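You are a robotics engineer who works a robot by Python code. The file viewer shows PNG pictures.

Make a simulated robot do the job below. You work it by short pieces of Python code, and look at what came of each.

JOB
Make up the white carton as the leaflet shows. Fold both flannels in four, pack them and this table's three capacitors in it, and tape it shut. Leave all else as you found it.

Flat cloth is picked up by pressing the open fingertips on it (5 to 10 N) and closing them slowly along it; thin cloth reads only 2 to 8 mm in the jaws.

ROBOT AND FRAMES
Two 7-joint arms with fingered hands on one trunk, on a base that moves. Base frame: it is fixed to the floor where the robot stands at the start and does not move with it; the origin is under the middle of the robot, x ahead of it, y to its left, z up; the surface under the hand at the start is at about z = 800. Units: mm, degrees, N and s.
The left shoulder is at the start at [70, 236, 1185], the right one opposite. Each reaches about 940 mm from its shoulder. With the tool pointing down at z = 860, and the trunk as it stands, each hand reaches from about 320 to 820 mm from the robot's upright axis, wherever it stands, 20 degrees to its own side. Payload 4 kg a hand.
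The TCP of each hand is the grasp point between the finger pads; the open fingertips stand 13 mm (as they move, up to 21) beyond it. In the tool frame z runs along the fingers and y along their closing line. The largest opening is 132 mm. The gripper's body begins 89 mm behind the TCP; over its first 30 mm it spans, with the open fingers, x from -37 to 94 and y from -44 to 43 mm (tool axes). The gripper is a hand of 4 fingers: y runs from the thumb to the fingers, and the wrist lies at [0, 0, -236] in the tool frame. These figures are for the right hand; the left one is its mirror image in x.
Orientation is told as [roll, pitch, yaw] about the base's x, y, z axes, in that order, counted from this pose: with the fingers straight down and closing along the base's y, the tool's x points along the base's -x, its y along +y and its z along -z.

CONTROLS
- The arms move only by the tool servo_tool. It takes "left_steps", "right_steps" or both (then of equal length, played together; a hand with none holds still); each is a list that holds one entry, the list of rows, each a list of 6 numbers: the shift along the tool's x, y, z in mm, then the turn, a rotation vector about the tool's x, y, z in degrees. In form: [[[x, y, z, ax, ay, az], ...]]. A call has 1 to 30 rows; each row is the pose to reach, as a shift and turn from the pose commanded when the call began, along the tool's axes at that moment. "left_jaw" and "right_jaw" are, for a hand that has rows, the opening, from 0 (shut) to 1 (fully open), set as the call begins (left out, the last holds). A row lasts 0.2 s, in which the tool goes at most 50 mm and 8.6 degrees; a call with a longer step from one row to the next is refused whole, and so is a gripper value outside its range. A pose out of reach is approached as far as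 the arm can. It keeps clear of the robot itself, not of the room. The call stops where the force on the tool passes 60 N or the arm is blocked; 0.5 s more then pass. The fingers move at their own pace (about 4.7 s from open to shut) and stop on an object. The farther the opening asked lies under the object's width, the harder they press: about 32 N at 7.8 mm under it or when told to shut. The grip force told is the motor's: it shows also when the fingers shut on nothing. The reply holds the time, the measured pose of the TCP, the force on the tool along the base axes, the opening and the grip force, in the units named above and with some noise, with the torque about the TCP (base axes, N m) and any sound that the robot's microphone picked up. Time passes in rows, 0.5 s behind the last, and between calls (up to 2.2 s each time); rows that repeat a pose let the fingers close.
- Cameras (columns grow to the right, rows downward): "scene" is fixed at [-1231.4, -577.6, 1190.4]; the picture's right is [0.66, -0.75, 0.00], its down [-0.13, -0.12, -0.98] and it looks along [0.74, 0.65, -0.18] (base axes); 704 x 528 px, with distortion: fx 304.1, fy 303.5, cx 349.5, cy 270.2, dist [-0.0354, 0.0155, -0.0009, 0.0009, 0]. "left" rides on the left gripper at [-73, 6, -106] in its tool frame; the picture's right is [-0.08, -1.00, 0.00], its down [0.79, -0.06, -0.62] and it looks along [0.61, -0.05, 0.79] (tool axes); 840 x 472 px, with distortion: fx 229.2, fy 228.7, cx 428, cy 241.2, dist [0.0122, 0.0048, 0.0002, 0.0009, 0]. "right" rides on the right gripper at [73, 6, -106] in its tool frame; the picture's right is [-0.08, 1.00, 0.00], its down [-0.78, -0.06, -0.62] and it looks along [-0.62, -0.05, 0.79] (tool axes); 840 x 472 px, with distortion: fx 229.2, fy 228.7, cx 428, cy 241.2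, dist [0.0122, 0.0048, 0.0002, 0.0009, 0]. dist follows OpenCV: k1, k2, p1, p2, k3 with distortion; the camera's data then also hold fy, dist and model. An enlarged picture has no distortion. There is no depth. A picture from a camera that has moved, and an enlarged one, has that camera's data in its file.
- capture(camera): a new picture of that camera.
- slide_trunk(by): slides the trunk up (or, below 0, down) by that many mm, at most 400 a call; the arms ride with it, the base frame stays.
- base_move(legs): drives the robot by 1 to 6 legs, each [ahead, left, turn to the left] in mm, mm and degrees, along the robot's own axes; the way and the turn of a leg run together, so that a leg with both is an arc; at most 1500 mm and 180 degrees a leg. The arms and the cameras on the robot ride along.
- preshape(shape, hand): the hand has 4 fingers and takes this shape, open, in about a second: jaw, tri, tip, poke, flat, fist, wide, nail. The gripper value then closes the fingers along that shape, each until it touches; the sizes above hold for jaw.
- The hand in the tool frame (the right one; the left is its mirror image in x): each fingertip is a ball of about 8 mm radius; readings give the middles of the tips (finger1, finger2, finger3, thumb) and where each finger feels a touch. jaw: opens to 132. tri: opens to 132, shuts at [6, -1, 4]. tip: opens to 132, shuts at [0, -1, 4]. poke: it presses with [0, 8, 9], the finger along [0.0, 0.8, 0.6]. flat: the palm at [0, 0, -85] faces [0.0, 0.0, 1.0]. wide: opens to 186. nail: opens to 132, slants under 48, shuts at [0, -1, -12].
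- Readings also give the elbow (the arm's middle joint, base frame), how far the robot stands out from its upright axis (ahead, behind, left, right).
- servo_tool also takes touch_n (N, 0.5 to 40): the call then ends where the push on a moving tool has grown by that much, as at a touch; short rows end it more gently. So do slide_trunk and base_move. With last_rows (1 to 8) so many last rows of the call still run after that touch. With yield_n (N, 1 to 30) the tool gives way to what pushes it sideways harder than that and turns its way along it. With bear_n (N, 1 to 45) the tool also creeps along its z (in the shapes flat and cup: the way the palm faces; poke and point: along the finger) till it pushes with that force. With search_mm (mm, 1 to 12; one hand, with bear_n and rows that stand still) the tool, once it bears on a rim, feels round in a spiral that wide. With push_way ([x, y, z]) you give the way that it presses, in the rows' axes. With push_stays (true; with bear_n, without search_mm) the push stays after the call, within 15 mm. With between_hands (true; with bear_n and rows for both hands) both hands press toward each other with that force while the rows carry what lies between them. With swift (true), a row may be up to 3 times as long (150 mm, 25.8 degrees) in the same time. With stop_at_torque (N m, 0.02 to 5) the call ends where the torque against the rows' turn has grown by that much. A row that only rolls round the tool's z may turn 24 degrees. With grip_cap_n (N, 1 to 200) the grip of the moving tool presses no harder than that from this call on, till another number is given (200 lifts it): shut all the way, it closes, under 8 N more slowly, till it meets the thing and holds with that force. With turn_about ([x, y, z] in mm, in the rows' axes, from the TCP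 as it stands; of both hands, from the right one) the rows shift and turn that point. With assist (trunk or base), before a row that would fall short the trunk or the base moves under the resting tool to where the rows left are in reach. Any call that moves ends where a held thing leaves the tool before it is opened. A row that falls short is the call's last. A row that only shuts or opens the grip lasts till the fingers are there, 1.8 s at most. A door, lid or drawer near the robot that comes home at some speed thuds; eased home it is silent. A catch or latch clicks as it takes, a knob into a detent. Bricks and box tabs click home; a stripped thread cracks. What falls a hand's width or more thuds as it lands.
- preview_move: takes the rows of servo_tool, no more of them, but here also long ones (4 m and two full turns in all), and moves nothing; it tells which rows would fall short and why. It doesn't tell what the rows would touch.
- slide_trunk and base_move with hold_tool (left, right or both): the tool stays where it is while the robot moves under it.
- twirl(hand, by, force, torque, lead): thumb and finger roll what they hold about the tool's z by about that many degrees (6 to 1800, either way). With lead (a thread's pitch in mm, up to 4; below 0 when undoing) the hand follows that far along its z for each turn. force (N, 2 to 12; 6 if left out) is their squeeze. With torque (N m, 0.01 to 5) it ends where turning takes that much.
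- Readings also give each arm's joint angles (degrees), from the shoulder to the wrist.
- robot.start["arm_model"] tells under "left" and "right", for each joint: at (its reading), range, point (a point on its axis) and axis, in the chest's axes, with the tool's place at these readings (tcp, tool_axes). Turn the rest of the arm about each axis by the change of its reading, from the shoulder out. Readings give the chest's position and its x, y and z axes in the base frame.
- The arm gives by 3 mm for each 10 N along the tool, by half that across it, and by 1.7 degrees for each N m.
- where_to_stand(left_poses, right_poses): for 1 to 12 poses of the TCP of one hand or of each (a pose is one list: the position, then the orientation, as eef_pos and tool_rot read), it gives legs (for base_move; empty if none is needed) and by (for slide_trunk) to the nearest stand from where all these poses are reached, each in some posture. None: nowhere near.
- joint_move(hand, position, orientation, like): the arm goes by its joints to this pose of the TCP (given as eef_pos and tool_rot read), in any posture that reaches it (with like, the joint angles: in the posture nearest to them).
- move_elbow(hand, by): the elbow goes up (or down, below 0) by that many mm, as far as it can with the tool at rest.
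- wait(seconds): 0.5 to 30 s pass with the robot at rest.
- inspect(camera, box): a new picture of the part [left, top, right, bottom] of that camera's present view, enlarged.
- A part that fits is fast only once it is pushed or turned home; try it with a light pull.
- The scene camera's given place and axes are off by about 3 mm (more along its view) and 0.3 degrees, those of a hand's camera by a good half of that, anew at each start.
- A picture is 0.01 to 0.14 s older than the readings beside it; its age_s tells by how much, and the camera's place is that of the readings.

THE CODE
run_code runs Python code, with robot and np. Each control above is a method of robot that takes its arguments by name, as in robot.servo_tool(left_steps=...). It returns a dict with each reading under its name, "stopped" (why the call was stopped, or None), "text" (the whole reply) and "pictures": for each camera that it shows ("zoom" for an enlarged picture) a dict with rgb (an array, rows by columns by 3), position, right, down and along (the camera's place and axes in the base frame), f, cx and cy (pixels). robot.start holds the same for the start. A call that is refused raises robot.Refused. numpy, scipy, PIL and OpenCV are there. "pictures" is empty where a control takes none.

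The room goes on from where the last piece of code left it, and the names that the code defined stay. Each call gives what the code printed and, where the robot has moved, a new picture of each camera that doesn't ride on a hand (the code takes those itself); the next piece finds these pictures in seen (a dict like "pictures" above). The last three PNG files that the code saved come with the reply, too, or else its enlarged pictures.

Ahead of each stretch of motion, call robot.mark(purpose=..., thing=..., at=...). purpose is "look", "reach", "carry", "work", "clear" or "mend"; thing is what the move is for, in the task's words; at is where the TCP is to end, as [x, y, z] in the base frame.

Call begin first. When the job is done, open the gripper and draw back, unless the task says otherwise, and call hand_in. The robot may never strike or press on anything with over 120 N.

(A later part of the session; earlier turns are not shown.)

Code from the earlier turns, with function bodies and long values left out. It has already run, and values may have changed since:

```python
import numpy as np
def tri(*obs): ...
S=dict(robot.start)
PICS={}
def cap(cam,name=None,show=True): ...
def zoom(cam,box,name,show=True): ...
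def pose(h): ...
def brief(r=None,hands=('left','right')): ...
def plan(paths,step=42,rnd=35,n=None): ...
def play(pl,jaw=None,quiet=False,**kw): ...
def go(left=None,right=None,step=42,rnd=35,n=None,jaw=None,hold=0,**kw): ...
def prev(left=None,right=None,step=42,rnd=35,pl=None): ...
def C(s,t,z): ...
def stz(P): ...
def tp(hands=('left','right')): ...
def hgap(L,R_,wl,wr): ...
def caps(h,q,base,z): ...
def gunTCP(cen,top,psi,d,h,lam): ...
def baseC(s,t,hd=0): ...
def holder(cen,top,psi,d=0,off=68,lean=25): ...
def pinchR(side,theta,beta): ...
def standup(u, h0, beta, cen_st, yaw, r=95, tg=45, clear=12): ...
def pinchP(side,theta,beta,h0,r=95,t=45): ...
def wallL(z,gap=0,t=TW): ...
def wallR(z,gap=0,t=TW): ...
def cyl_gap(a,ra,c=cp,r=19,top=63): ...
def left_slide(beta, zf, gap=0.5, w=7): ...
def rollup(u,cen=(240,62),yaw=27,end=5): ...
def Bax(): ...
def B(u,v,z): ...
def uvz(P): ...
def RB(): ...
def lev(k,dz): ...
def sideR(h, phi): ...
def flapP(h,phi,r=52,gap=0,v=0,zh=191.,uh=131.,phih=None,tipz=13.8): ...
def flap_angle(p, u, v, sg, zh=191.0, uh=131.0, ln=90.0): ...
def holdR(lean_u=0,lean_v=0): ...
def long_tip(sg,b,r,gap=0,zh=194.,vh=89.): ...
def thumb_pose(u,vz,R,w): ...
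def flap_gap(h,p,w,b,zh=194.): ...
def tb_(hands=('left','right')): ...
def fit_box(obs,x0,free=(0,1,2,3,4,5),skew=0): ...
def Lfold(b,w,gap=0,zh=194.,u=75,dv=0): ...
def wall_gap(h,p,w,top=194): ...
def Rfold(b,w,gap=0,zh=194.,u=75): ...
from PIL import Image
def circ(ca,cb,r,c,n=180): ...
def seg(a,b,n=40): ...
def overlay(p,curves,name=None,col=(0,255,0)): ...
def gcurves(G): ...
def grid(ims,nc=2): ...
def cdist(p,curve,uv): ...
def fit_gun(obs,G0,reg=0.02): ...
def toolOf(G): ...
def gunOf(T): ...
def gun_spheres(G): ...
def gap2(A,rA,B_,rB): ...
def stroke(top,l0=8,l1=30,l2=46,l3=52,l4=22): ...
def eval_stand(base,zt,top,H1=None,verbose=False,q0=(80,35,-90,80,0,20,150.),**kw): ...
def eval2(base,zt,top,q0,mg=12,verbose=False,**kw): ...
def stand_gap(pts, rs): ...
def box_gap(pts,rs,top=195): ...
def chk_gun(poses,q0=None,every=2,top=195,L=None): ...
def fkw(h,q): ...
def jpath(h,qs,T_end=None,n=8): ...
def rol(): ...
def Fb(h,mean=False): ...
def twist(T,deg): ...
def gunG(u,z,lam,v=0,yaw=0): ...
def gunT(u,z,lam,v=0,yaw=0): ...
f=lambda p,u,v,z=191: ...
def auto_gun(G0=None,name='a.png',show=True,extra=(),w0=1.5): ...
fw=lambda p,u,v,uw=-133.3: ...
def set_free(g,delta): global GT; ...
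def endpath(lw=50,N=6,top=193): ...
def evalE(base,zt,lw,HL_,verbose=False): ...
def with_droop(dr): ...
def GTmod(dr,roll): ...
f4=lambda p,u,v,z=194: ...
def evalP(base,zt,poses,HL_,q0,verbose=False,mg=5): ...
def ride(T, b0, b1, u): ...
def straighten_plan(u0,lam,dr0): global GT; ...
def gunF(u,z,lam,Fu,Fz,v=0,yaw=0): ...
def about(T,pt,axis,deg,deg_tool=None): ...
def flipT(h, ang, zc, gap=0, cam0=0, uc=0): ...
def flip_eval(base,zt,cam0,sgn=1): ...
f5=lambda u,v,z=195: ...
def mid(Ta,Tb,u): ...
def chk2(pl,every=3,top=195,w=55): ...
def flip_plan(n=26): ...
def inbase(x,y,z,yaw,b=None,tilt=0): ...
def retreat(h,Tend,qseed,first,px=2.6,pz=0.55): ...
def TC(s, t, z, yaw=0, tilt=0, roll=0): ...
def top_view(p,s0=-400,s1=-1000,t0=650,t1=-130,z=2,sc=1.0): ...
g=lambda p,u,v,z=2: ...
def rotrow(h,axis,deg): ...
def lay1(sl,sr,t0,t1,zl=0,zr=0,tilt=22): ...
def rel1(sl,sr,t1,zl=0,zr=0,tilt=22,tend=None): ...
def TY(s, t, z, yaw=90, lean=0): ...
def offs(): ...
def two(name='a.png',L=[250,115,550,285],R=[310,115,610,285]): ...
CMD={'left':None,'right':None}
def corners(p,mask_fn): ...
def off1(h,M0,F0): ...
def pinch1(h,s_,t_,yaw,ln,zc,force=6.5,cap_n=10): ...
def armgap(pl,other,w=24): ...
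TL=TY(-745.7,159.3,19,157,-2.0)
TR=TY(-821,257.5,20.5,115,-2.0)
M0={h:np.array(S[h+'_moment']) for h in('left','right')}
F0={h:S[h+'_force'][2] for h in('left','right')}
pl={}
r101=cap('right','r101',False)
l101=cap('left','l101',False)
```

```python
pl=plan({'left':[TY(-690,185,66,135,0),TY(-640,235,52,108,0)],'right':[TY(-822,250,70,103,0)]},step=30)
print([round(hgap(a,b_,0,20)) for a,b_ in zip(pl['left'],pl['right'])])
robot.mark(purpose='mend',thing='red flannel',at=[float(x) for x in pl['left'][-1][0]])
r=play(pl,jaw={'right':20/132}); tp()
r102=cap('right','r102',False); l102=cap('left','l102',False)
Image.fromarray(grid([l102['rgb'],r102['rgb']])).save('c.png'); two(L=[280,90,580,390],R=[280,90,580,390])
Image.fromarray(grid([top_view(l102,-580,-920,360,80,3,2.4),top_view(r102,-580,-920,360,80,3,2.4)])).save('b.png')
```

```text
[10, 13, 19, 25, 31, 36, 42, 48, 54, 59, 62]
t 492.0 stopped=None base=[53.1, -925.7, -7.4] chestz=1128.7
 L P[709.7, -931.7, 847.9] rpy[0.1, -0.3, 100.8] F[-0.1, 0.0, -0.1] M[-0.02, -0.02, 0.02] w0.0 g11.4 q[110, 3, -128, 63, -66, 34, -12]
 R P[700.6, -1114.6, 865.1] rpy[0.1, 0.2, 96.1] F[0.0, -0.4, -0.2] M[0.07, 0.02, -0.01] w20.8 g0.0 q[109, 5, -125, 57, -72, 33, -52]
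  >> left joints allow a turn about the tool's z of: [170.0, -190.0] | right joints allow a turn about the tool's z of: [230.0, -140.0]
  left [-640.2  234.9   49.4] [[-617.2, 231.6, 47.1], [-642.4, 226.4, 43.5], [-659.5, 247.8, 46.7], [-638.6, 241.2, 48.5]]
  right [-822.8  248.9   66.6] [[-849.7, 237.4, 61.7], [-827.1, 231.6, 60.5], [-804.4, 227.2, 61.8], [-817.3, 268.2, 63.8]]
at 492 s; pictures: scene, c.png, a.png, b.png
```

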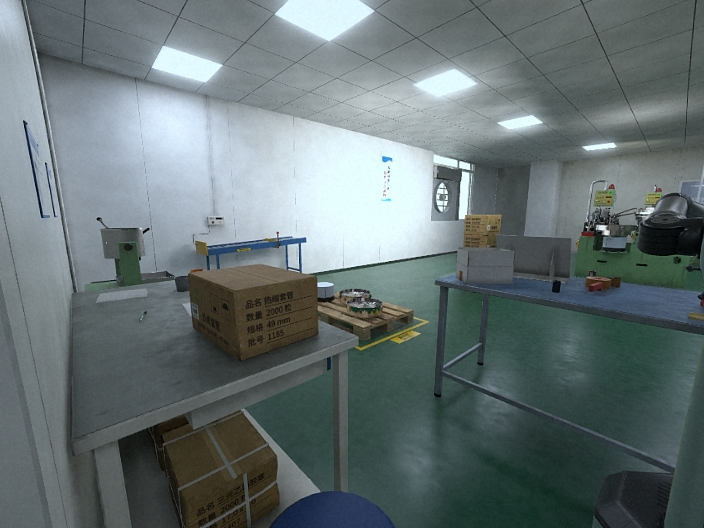

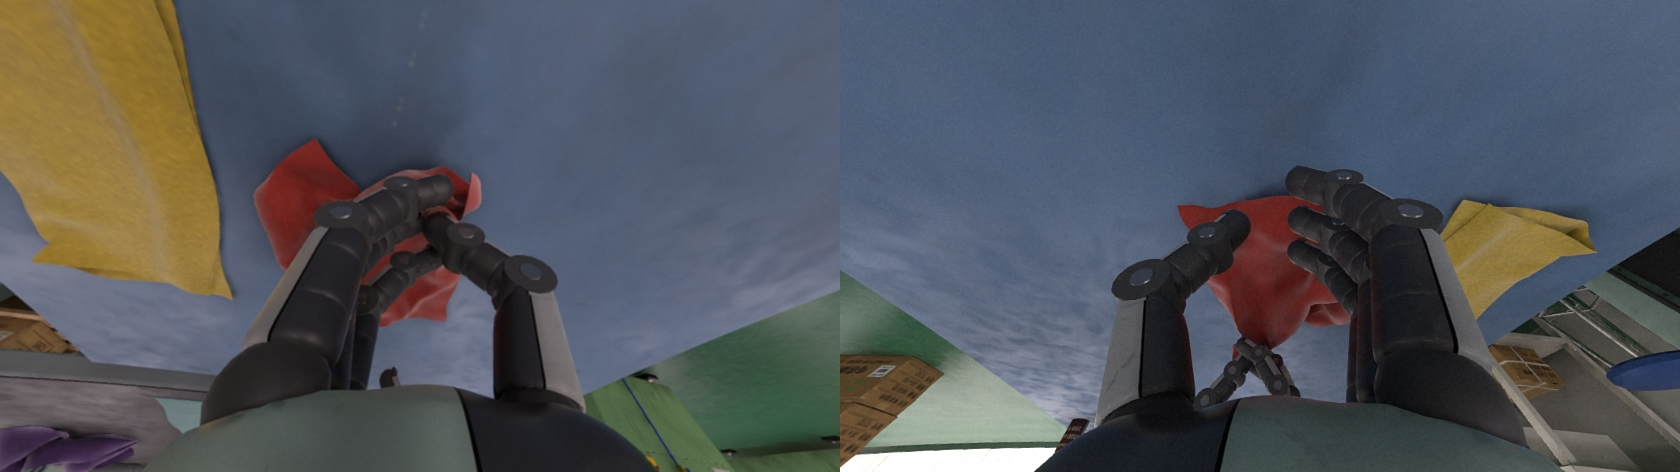

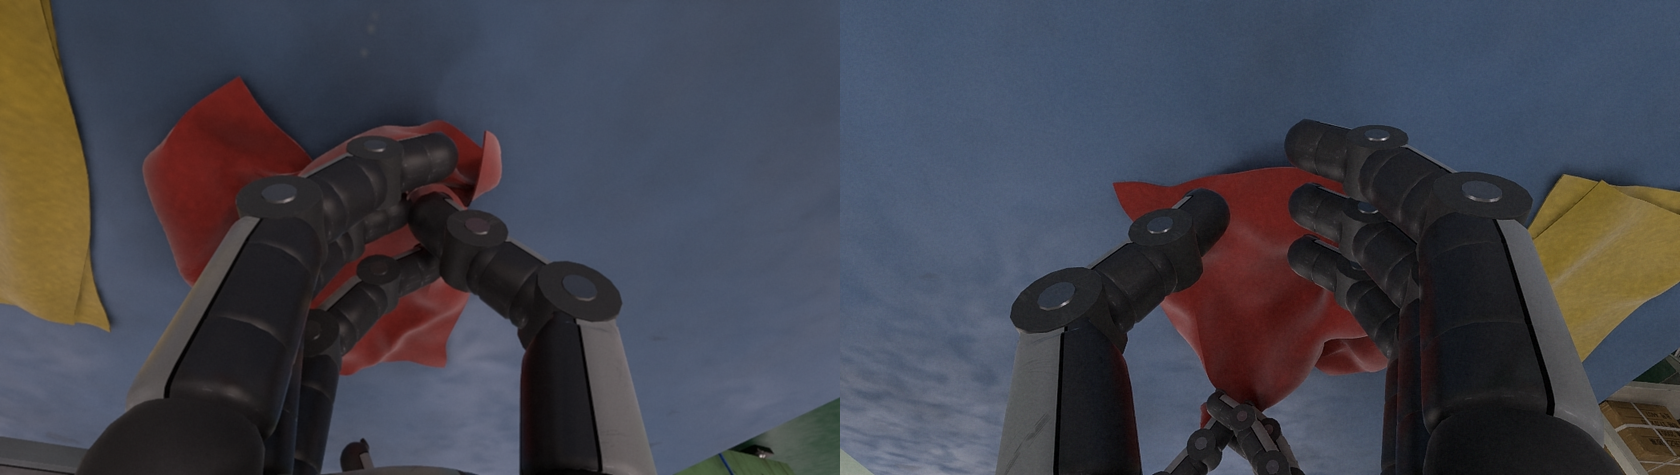

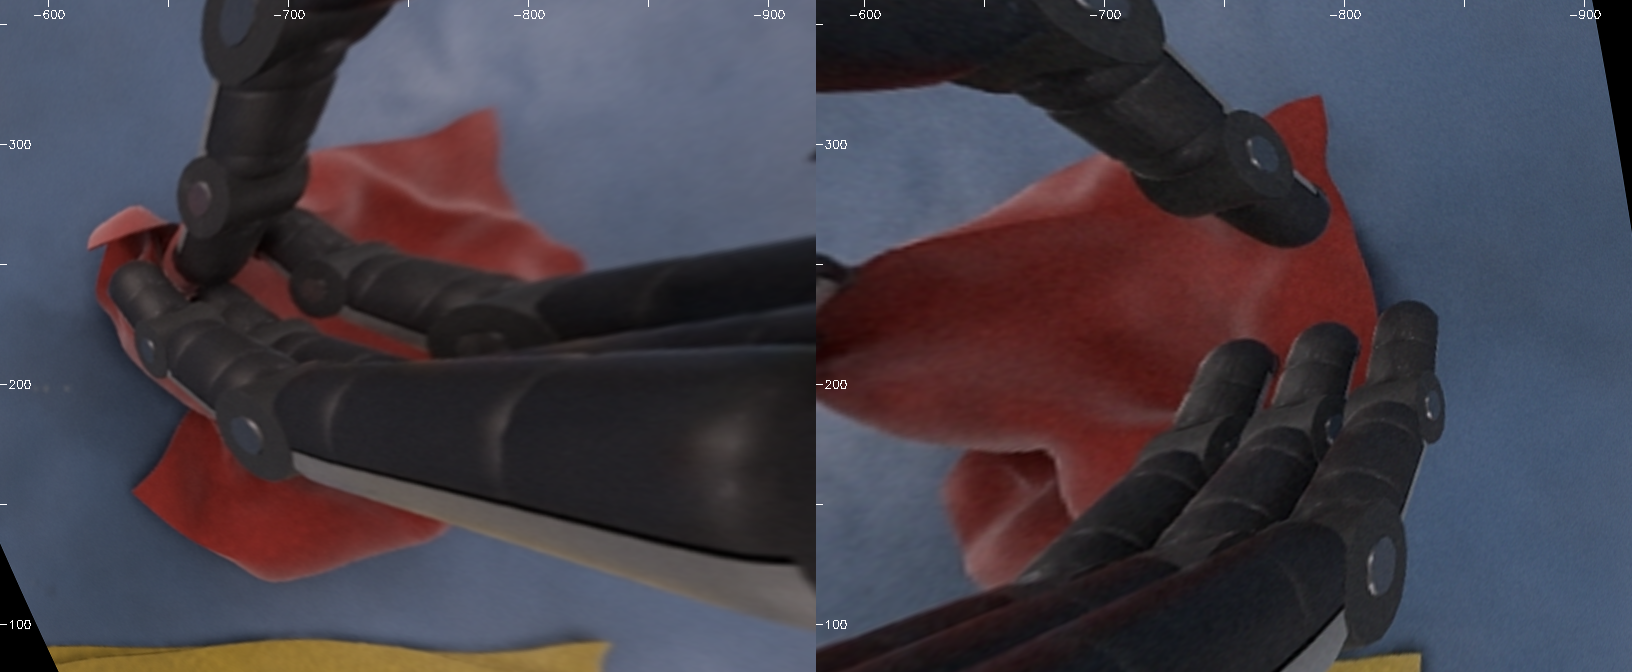

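```python
import inspect as _ins
l=cap('left','l103'); r_=cap('right','r103'); sc=cap('scene','s103',False)
a=top_view(l,-520,-950,450,20,2,1.6); b_=top_view(r_,-520,-950,450,20,2,1.6)
Image.fromarray(grid([a,b_])).save('tv.png')
brief()
```

```text
t 492.0 stopped=None base=[53.1, -925.7, -7.4] chestz=1128.7
 L P[709.7, -931.7, 847.9] rpy[0.1, -0.3, 100.8] F[-0.1, 0.0, -0.1] M[-0.02, -0.02, 0.02] w0.0 g11.4 q[110, 3, -128, 63, -66, 34, -12]
 R P[700.6, -1114.6, 865.1] rpy[0.1, 0.2, 96.1] F[0.0, -0.4, -0.2] M[0.07, 0.02, -0.01] w20.8 g0.0 q[109, 5, -125, 57, -72, 33, -52]
at 492 s; pictures: l103.png, r103.png, tv.png
```

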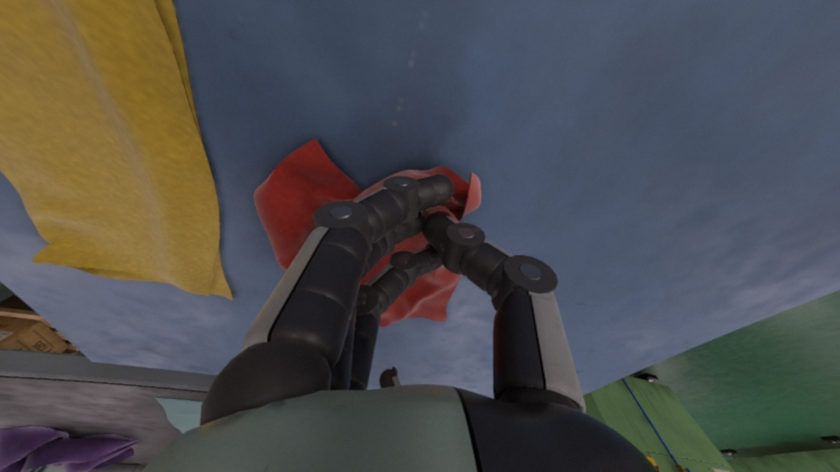

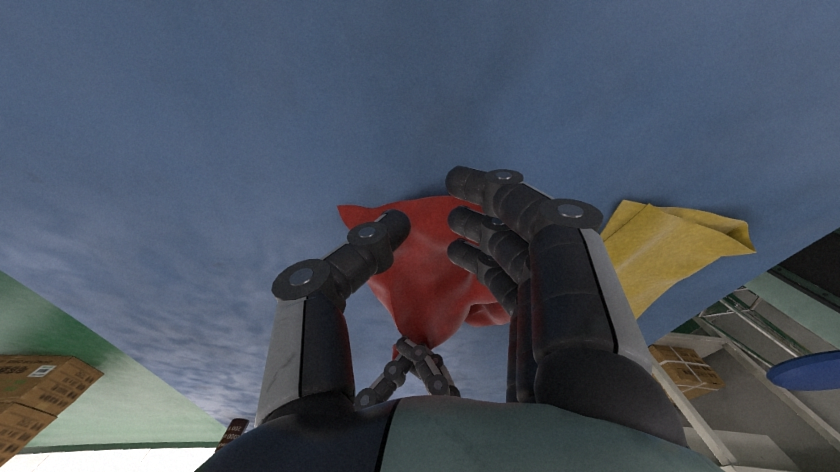

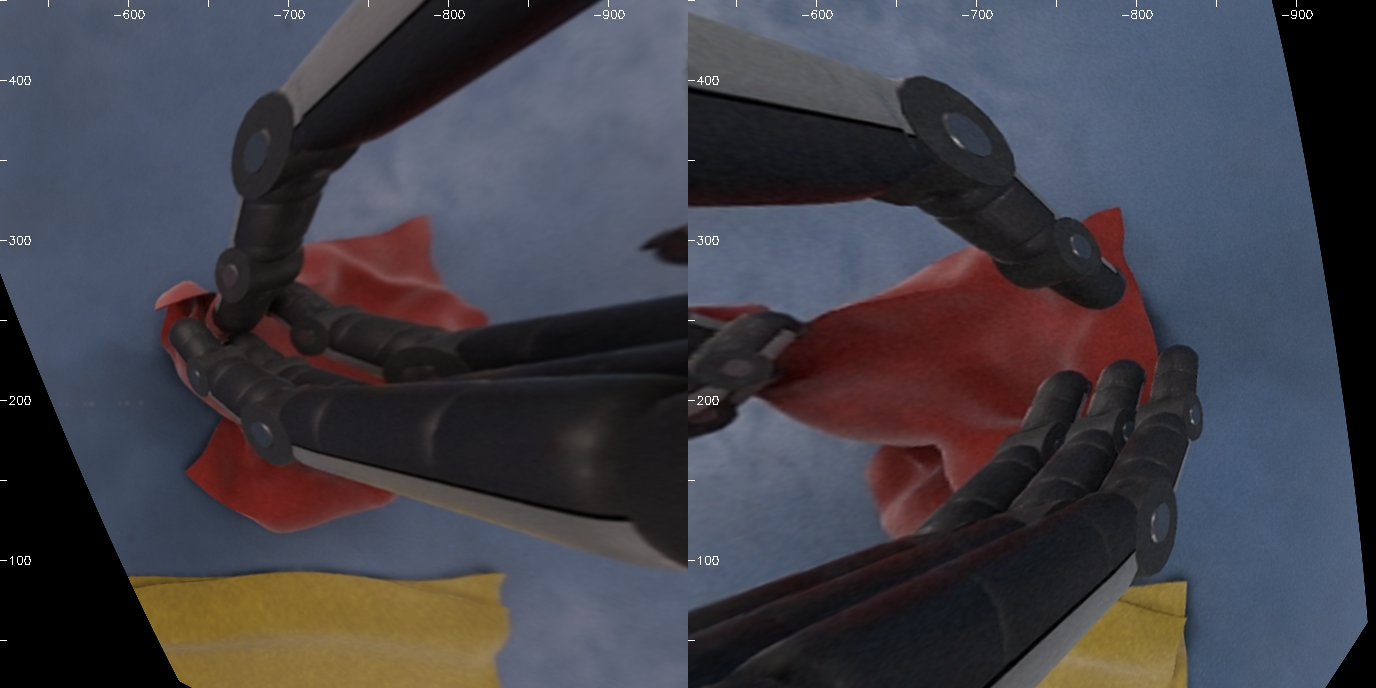

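```python
two('a.png',L=[340,230,500,340],R=[320,170,520,308])
z=zoom('scene',[440,240,560,330],'z')
```

```text
at 492 s; pictures: a.png, z.png
```

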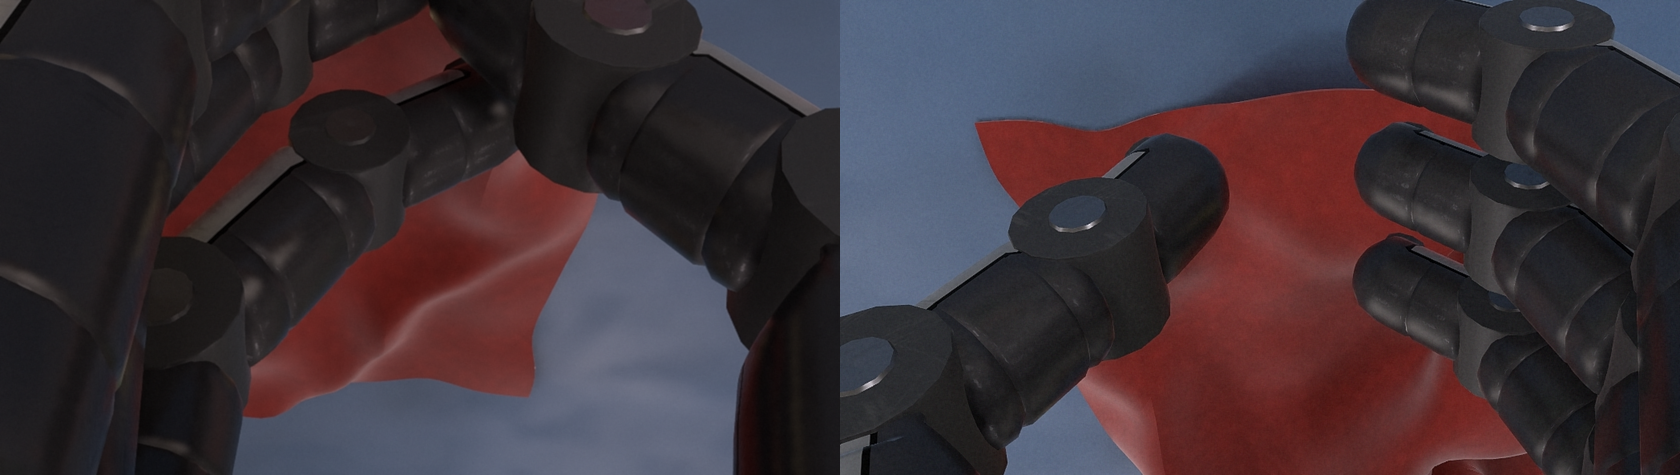

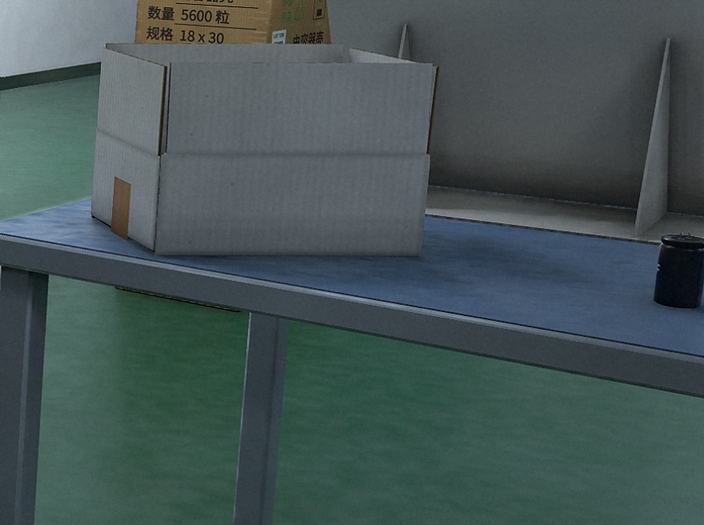

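```python
a=PICS['a']; b_=PICS['b']
def T2(uL,vL,uR,vR):
    o=tri([(a,uL,vL),(b_,uR-840,vR)]); return o
for nm,pp in dict(TL=(530,396,977,122),ridge_side=(590,212,1085,378)).items():
    try:
        o=T2(*pp); print(nm,stz(o[0]).round(1),o[1:])
    except Exception as e: print(e)
for u,v in[(530,396),(533,340),(555,290),(575,250),(597,195),(455,380),(400,380),(350,383),(270,418)]: print('L',u,v,g(a,u,v,2),g(a,u,v,12))
for u,v in[(977,122),(990,170),(1020,205),(1085,378),(1100,131),(1200,103),(1345,89)]: print('R',u,v,g(b_,u-840,v,2),g(b_,u-840,v,12))
for t_ in(275,280,285,290):
    pl=plan({'right':[TY(-769,t_,30,98,0),TY(-769,t_,14,98,0)]},n=4); print(t_,armgap(pl,'left',21))
```

```text
not enough values to unpack (expected 3, got 2)
not enough values to unpack (expected 3, got 2)
L 530 396 [-786.6  317.2    2. ] [-772.8  310.1   12. ]
L 533 340 [-763.7  307.3    2. ] [-751.3  300.7   12. ]
L 555 290 [-743.5  303.6    2. ] [-732.4  297.3   12. ]
L 575 250 [-728.4  301.5    2. ] [-718.4  295.3   12. ]
L 597 195 [-710.   297.6    2. ] [-701.1  291.7   12. ]
L 455 380 [-787.6  295.5    2. ] [-773.7  289.8   12. ]
L 400 380 [-793.3  282.     2. ] [-779.1  277.1   12. ]
L 350 383 [-799.8  270.1    2. ] [-785.1  266.    12. ]
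L 270 418 [-824.3  254.9    2. ] [-808.1  251.8   12. ]
R 977 122 [-789.3  320.1    2. ] [-795.5  316.6   12. ]
R 990 170 [-775.5  318.     2. ] [-782.5  314.6   12. ]
R 1020 205 [-765.5  310.9    2. ] [-773.1  307.9   12. ]
R 1085 378 [-700.3  293.8    2. ] [-711.6  291.8   12. ]
R 1100 131 [-791.5  290.1    2. ] [-797.5  288.4   12. ]
R 1200 103 [-803.   266.3    2. ] [-808.4  265.9   12. ]
R 1345 89 [-812.1  232.2    2. ] [-817.   233.8   12. ]
275 ([50, 27, 13, 14], [99, -11, -137, 33, -67, 45, -48], 0)
280 ([50, 28, 15, 16], [99, -12, -141, 31, -65, 49, -47], 0)
285 ([50, 29, 18, 19], [97, -14, -144, 27, -65, 52, -48], 1)
290 ([50, 29, 20, 22], [97, -14, -144, 26, -64, 52, -48], 4)
at 492 s; pictures: none, as the robot has not moved
```

```python
robot.mark(purpose='mend',thing='red flannel',at=C(-770,277,16).round().tolist())
CMD['right']=None; CMD['left']=None
go(right=[TY(-785,270,45,100,-1.5),TY(-770,277,24,100,-1.5)],quiet=True)
M0=np.array(S['right_moment']); F0=S['right_force'][2]
play({'right':[TY(-770,277,18.5,100,-1.5),TY(-770,277,16.5,100,-1.5),TY(-770,277,16.5,100,-1.5),TY(-770,277,16.5,100,-1.5)]},bear_n=6)
tp(['right']); print(off1('right',M0,F0))
two('a.png',L=[340,230,500,340],R=[340,130,540,268])
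```

```text
t 495.0 stopped=None base=[53.1, -925.7, -7.4] chestz=1129.6
 R P[735.8, -1065.4, 816.8] rpy[0.9, 0.1, 92.9] F[-0.4, -1.4, 8.6] M[0.0, -0.12, -0.03] w20.0 g0.1 q[103, -11, -145, 39, -57, 52, -41]
  >> left_mean force: [-0.07, 0.11, 0.06] | right_mean force: [-0.02, -1.28, 8.79] | right joints allow a turn about the tool's z of: [10.0, -130.0]
  right [-769.5  277.6   18.3] [[-795.7, 264.6, 13.6], [-772.7, 260.1, 14.0], [-750.0, 256.9, 13.8], [-765.8, 295.5, 14.5]]
(9.768888925747902, 0.49493018171033165)
at 495 s; pictures: scene, a.png
```

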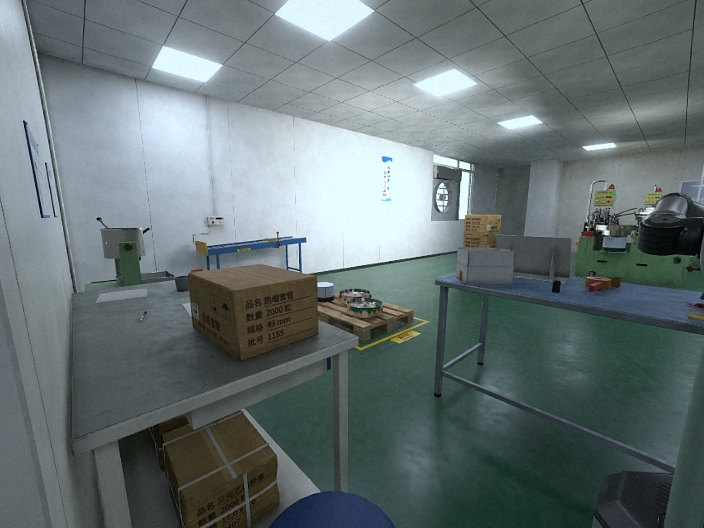

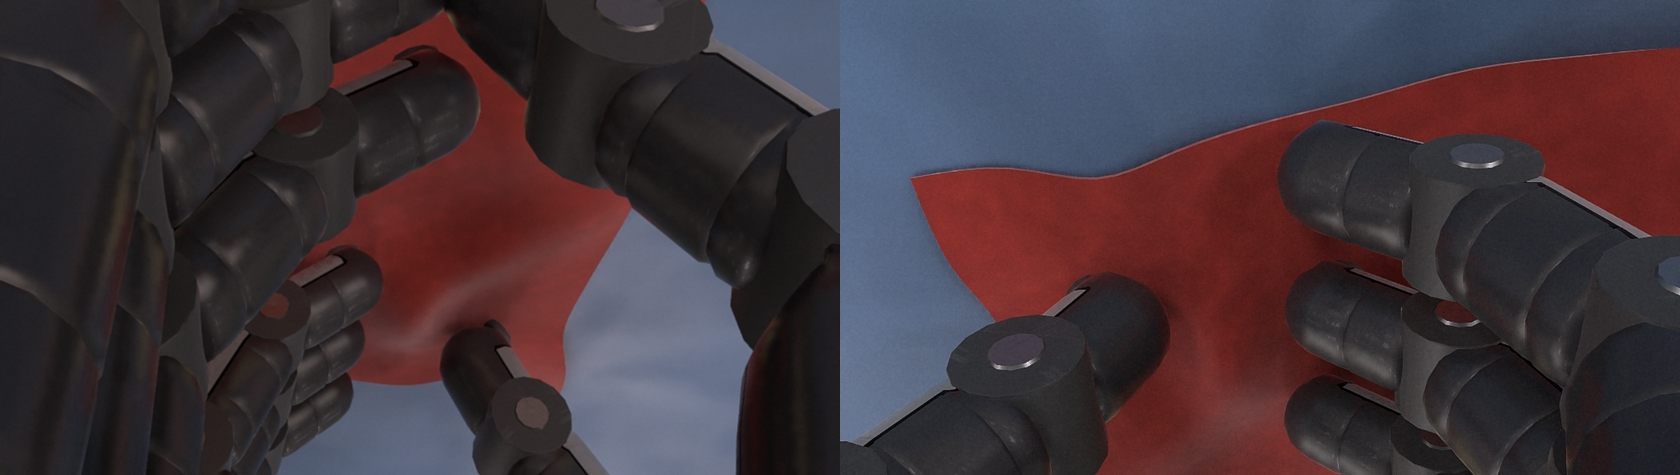

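```python
s2,t2,z2=stz(pose('right')[0])
r=play({'right':[TY(s2,t2,z2-0.5,100,-1.1)]*7},jaw={'right':0},bear_n=6.5,grip_cap_n=12); tp(['right'])
go(right=[TY(s2-1,t2-12,40,98,0)],n=3)
two('a.png',L=[300,200,520,350],R=[320,110,560,275])
```

```text
t 496.7 stopped=None base=[53.1, -925.7, -7.4] chestz=1129.6
 R P[736.6, -1064.6, 817.7] rpy[1.4, 0.0, 92.5] F[1.3, 0.1, 7.0] M[0.01, 0.0, 0.0] w0.0 g12.3 q[103, -12, -146, 38, -57, 53, -40]
  >> left_mean force: [-0.13, 0.03, -0.03] | right_mean force: [0.89, -0.12, 7.32] | right joints allow a turn about the tool's z of: [10.0, -130.0]
  right [-768.6  278.3   19.2] [[-791.2, 281.9, 14.3], [-769.5, 270.2, 12.9], [-746.8, 274.8, 14.8], [-767.1, 286.9, 14.4]]
t 498.3 stopped=None base=[53.1, -925.7, -7.4] chestz=1129.3
 R P[730.7, -1065.7, 819.9] rpy[1.3, -0.3, 92.5] F[0.2, -0.3, -0.1] M[0.05, 0.05, -0.01] w0.0 g12.1 q[103, -10, -142, 41, -60, 49, -42]
  >> right hand out of reach, approached as far as the arm can: row 2 (row 2: the arm would meet the other arm; short by 10.0 mm and 1.0 degrees) | right joints allow a turn about the tool's z of: [0.0, -130.0]
at 498 s; pictures: scene, a.png
```

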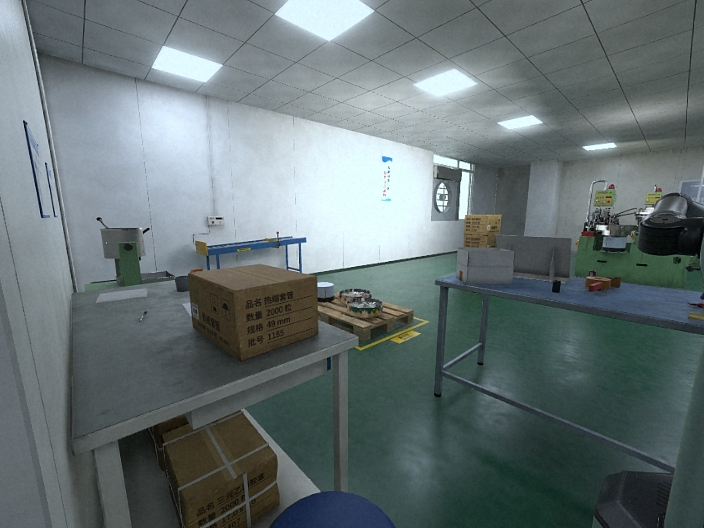

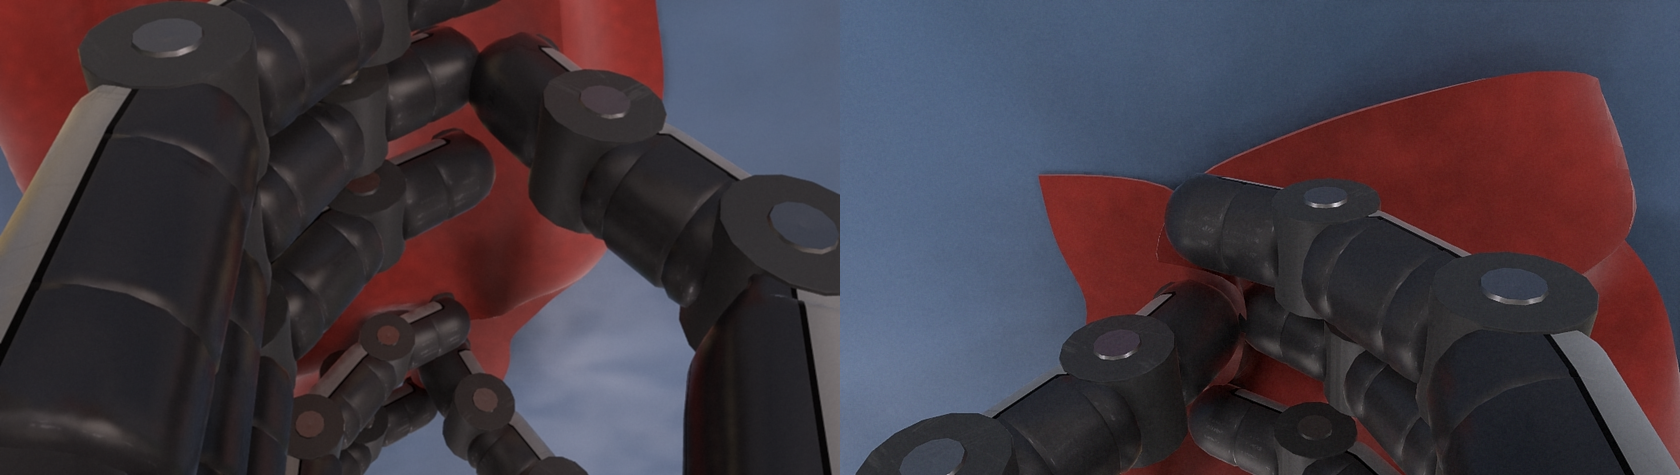

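```python
robot.mark(purpose='mend',thing='red flannel',at=C(-792,245,150).round().tolist())
CMD['right']=None; CMD['left']=None
pl=plan({'left':[TY(-636,236,80,100,0),TY(-636,240,150,90,0)],'right':[TY(-786,258,45,94,0),TY(-790,245,150,90,0)]},step=30)
play(pl)
l=cap('left','l104',False); r_=cap('right','r104',False); Image.fromarray(grid([l['rgb'],r_['rgb']])).save('a.png')
```

```text
t 500.4 stopped=None base=[53.1, -925.7, -7.4] chestz=1129.8
 L P[715.3, -928.8, 948.2] rpy[0.1, -0.1, 82.7] F[-0.2, 0.0, -0.5] M[-0.02, -0.04, 0.02] w0.0 g3.1 q[125, -1, -142, 65, -54, 53, -23]
 R P[700.0, -1081.6, 948.6] rpy[0.1, 0.3, 82.5] F[0.1, -0.4, -0.4] M[0.07, 0.04, -0.01] w0.0 g12.1 q[118, -2, -129, 53, -75, 45, -39]
  >> left joints allow a turn about the tool's z of: [150.0, 0.0] | right joints allow a turn about the tool's z of: [210.0, -150.0]
at 501 s; pictures: scene, a.png
```

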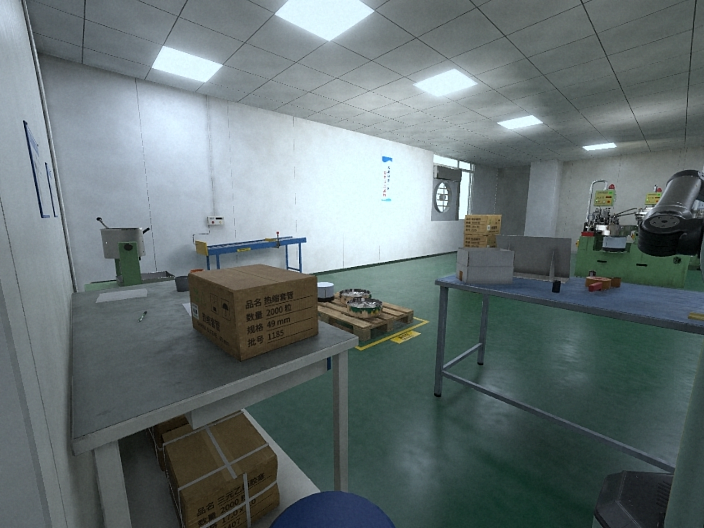

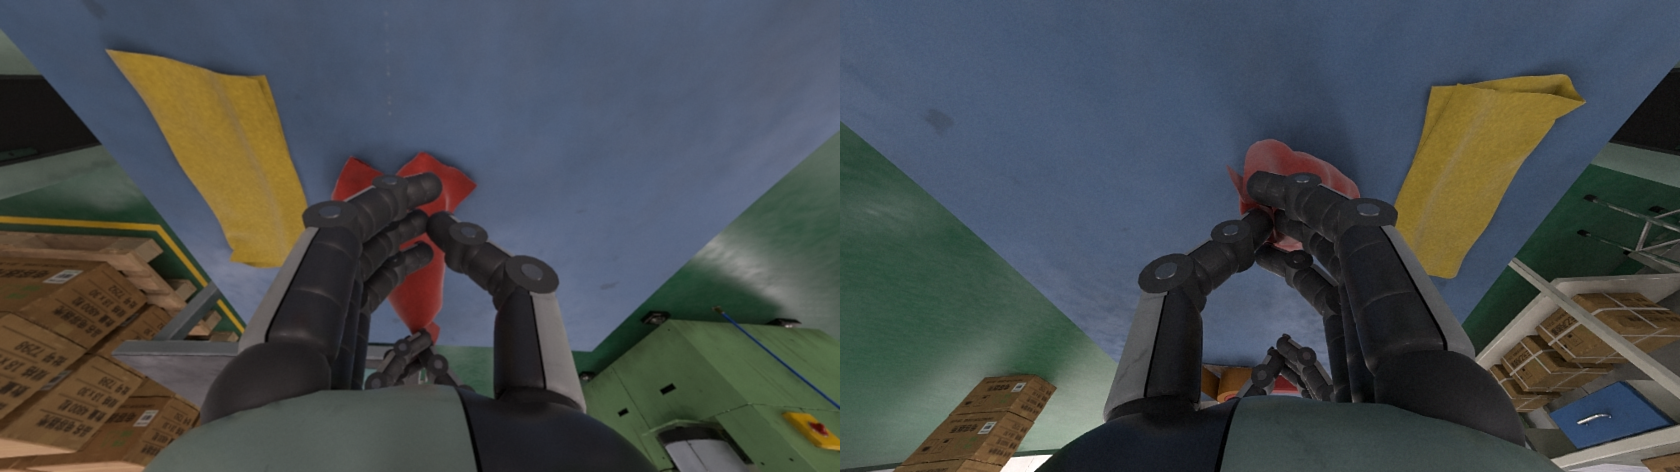

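```python
two('a.png',L=[310,130,510,360],R=[360,120,540,300])
```

```text
at 501 s; pictures: a.png
```

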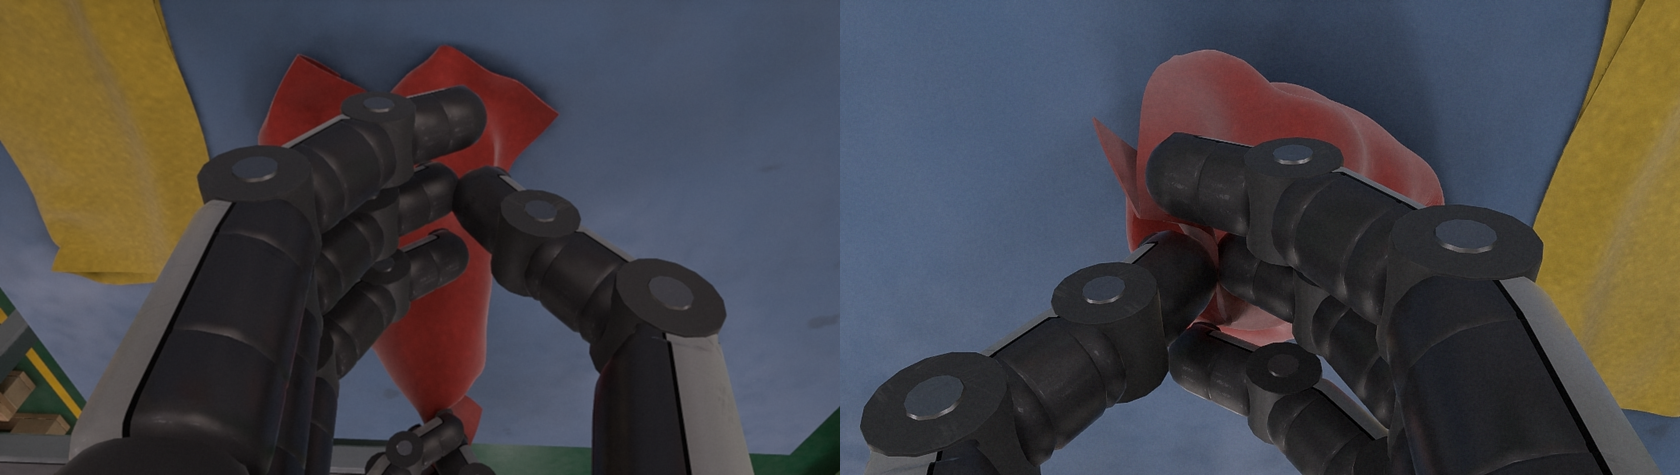

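```python
a=PICS['a']; b_=PICS['b']
for u,v in[(558,114),(520,83),(480,66),(447,45),(415,70),(392,93),(535,140),(513,168),(492,215),(300,55),(365,88),(258,138)]: print('L',u,v,g(a,u,v,2),g(a,u,v,12))
z=zoom('left',[400,130,500,230],'z')
```

```text
L 558 114 [-674.2  300.2    2. ] [-669.9  297.6   12. ]
L 520 83 [-657.9  275.6    2. ] [-654.2  273.9   12. ]
L 480 66 [-650.3  252.6    2. ] [-646.9  251.9   12. ]
L 447 45 [-640.8  234.2    2. ] [-637.7  234.2   12. ]
L 415 70 [-655.2  217.8    2. ] [-651.7  218.5   12. ]
L 392 93 [-669.2  205.4    2. ] [-665.   206.5   12. ]
L 535 140 [-691.6  290.     2. ] [-686.5  287.8   12. ]
L 513 168 [-711.6  279.9    2. ] [-705.8  278.1   12. ]
L 492 215 [-748.6  271.4    2. ] [-741.3  269.9   12. ]
L 300 55 [-652.   156.9    2. ] [-648.6  159.9   12. ]
L 365 88 [-667.5  190.5    2. ] [-663.4  192.2   12. ]
L 258 138 [-703.2  125.9    2. ] [-697.7  130.1   12. ]
at 501 s; pictures: z.png
```

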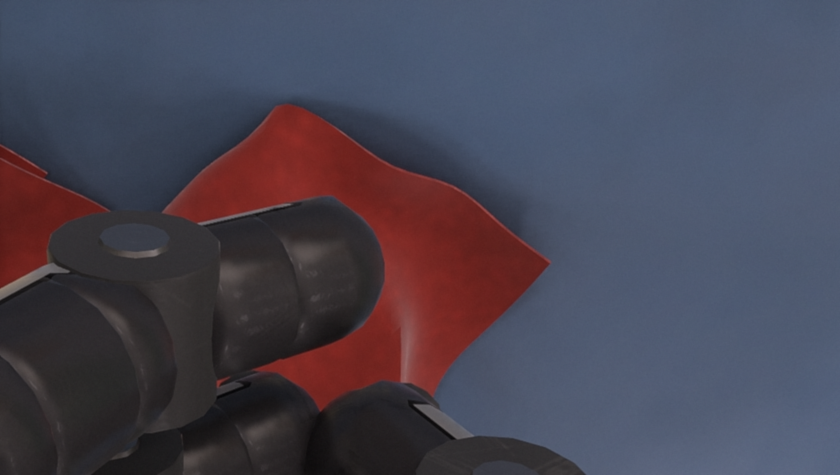

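```python
for yaw in(62,70,80):
    pl=plan({'left':[TY(-672,255,60,yaw,0),TY(-677,260,14,yaw,0)]},n=6); print(yaw,armgap(pl,'right',21))
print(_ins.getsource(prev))
pl=plan({'left':[TY(-672,255,60,66,0),TY(-677,260,16,66,0)]},n=6)
print(prev(pl))
```

```text
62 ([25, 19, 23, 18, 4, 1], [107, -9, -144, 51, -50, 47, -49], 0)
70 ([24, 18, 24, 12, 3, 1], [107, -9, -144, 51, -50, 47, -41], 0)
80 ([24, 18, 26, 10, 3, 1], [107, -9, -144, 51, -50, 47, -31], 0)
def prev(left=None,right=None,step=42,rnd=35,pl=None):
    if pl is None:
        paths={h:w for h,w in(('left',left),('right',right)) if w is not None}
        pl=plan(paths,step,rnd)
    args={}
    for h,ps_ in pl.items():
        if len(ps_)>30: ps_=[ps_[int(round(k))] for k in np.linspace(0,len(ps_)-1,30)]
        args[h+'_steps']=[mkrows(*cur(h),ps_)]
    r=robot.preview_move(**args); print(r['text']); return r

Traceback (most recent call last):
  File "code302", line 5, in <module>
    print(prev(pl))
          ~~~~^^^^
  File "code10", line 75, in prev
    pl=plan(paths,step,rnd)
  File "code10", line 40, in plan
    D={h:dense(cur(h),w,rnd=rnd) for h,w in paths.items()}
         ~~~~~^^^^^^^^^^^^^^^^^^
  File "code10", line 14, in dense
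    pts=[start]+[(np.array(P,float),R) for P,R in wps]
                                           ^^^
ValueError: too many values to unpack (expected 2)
at 501 s; pictures: none, as the robot has not moved
```

```python
robot.mark(purpose='mend',thing='red flannel',at=C(-672,250,62).round().tolist())
pl=plan({'left':[TY(-668,250,64,70,0)],'right':[TY(-846,240,88,90,0)]},step=30)
play(pl,jaw={'left':21/132})
l=cap('left','l105',False); r_=cap('right','r105',False)
two('a.png',L=[300,120,560,300],R=[340,150,580,340])
```

```text
t 503.0 stopped=None base=[53.1, -925.7, -7.4] chestz=1129.9
 L P[720.9, -962.3, 862.5] rpy[0.2, 0.0, 62.8] F[0.0, 0.0, 0.1] M[-0.01, -0.01, 0.01] w19.6 g0.0 q[112, -4, -137, 57, -59, 44, -46]
 R P[688.5, -1136.4, 886.2] rpy[-0.1, 0.1, 82.5] F[0.1, -0.1, -0.2] M[0.03, 0.02, -0.01] w0.0 g11.8 q[114, 9, -127, 65, -70, 34, -36]
  >> left joints allow a turn about the tool's z of: [130.0, -240.0] | right joints allow a turn about the tool's z of: [210.0, -150.0]
at 503 s; pictures: scene, a.png
```

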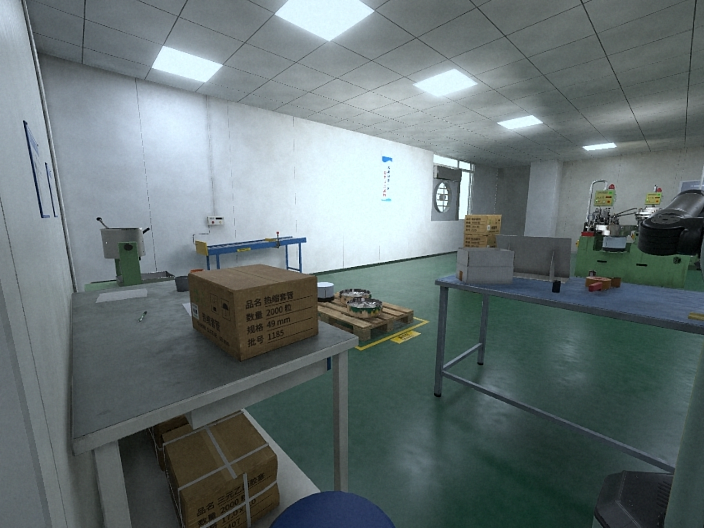

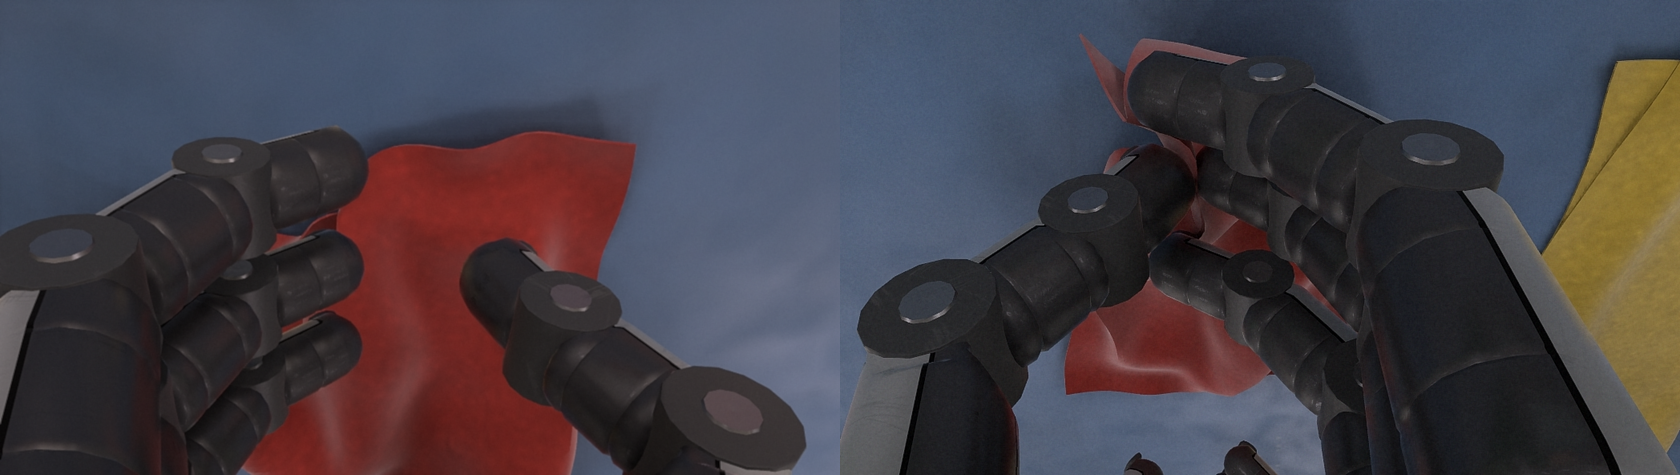

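```python
a=PICS['a']; b_=PICS['b']
def T2(uL,vL,uR,vR):
    o=tri((a,uL,vL),(b_,uR-840,vR)); return stz(o[0]).round(1),o[1]
print('BL',T2(635,144,1066,393))
print('bump',T2(535,131,1130,392)); print('c',T2(395,146,1232,396))
for u,v in[(635,144),(535,131),(470,148),(395,146),(338,212),(622,205),(600,275),(577,440)]: print('L',u,v,g(a,u,v,2),g(a,u,v,14))
a2=top_view(PICS['l105'],-600,-880,350,100,2,2.6); b2=top_view(PICS['r105'],-600,-880,350,100,2,2.6)
Image.fromarray(grid([a2,b2])).save('tv.png')
```

```text
BL (array([-675.3,  310.7,   13.8]), [1.9, 1.9])
bump (array([-666.1,  282.4,    8.7]), [1.5, 1.5])
c (array([-660.2,  236.2,    8.4]), [9.4, 9.4])
L 635 144 [-680.6  311.7    2. ] [-674.8  308.7   14. ]
L 535 131 [-669.1  284.5    2. ] [-664.1  283.4   14. ]
L 470 148 [-669.1  265.6    2. ] [-664.1  265.8   14. ]
L 395 146 [-662.8  244.8    2. ] [-658.2  246.5   14. ]
L 338 212 [-678.5  221.5    2. ] [-672.8  224.9   14. ]
L 622 205 [-699.5  306.9    2. ] [-692.3  304.2   14. ]
L 600 275 [-724.   298.1    2. ] [-715.   296.1   14. ]
L 577 440 [-805.7  281.7    2. ] [-791.   280.8   14. ]
at 503 s; pictures: tv.png
```

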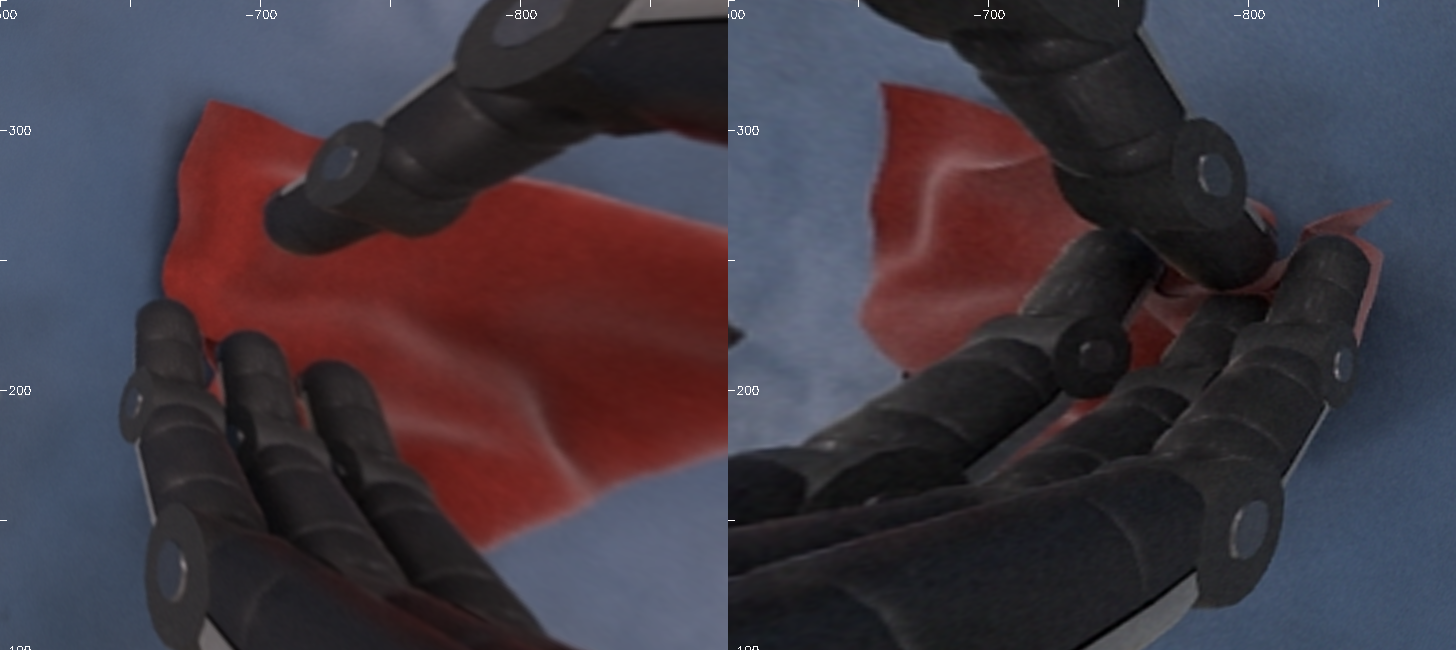

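```python
robot.mark(purpose='mend',thing='red flannel',at=C(-690,268,15).round().tolist())
pl=plan({'left':[TY(-687,265,42,72,-1),TY(-690,268,23,72,-1)]},step=25); print(armgap(pl,'right',21))
play(pl,quiet=True)
M0=np.array(S['left_moment']); F0=S['left_force'][2]
play({'left':[TY(-690,268,17.5,72,-1),TY(-690,268,15.5,72,-1),TY(-690,268,15.5,72,-1),TY(-690,268,15.5,72,-1)]},bear_n=6)
tp(['left']); print(off1('left',M0,F0))
two('a.png',L=[300,120,560,300],R=[340,200,580,360])
```

```text
([48, 44, 49], [102, -14, -144, 37, -59, 52, -49], 0)
t 505.9 stopped=None base=[53.1, -925.7, -7.4] chestz=1129.8
 L P[736.9, -985.6, 813.9] rpy[0.5, -0.1, 64.8] F[-0.5, -0.2, 8.5] M[-0.07, -0.09, 0.02] w20.4 g0.0 q[102, -12, -141, 40, -60, 48, -48]
  >> left_mean force: [0.17, -0.26, 8.81] | right_mean force: [0.18, 0.0, -0.3] | left joints allow a turn about the tool's z of: [130.0, -240.0]
  left [-690.2  268.7   15.4] [[-662.8, 258.8, 10.1], [-684.7, 250.2, 10.4], [-706.3, 244.7, 10.6], [-695.7, 286.7, 13.1]]
(11.458338793970368, 5.009593992027807)
at 506 s; pictures: scene, a.png
```

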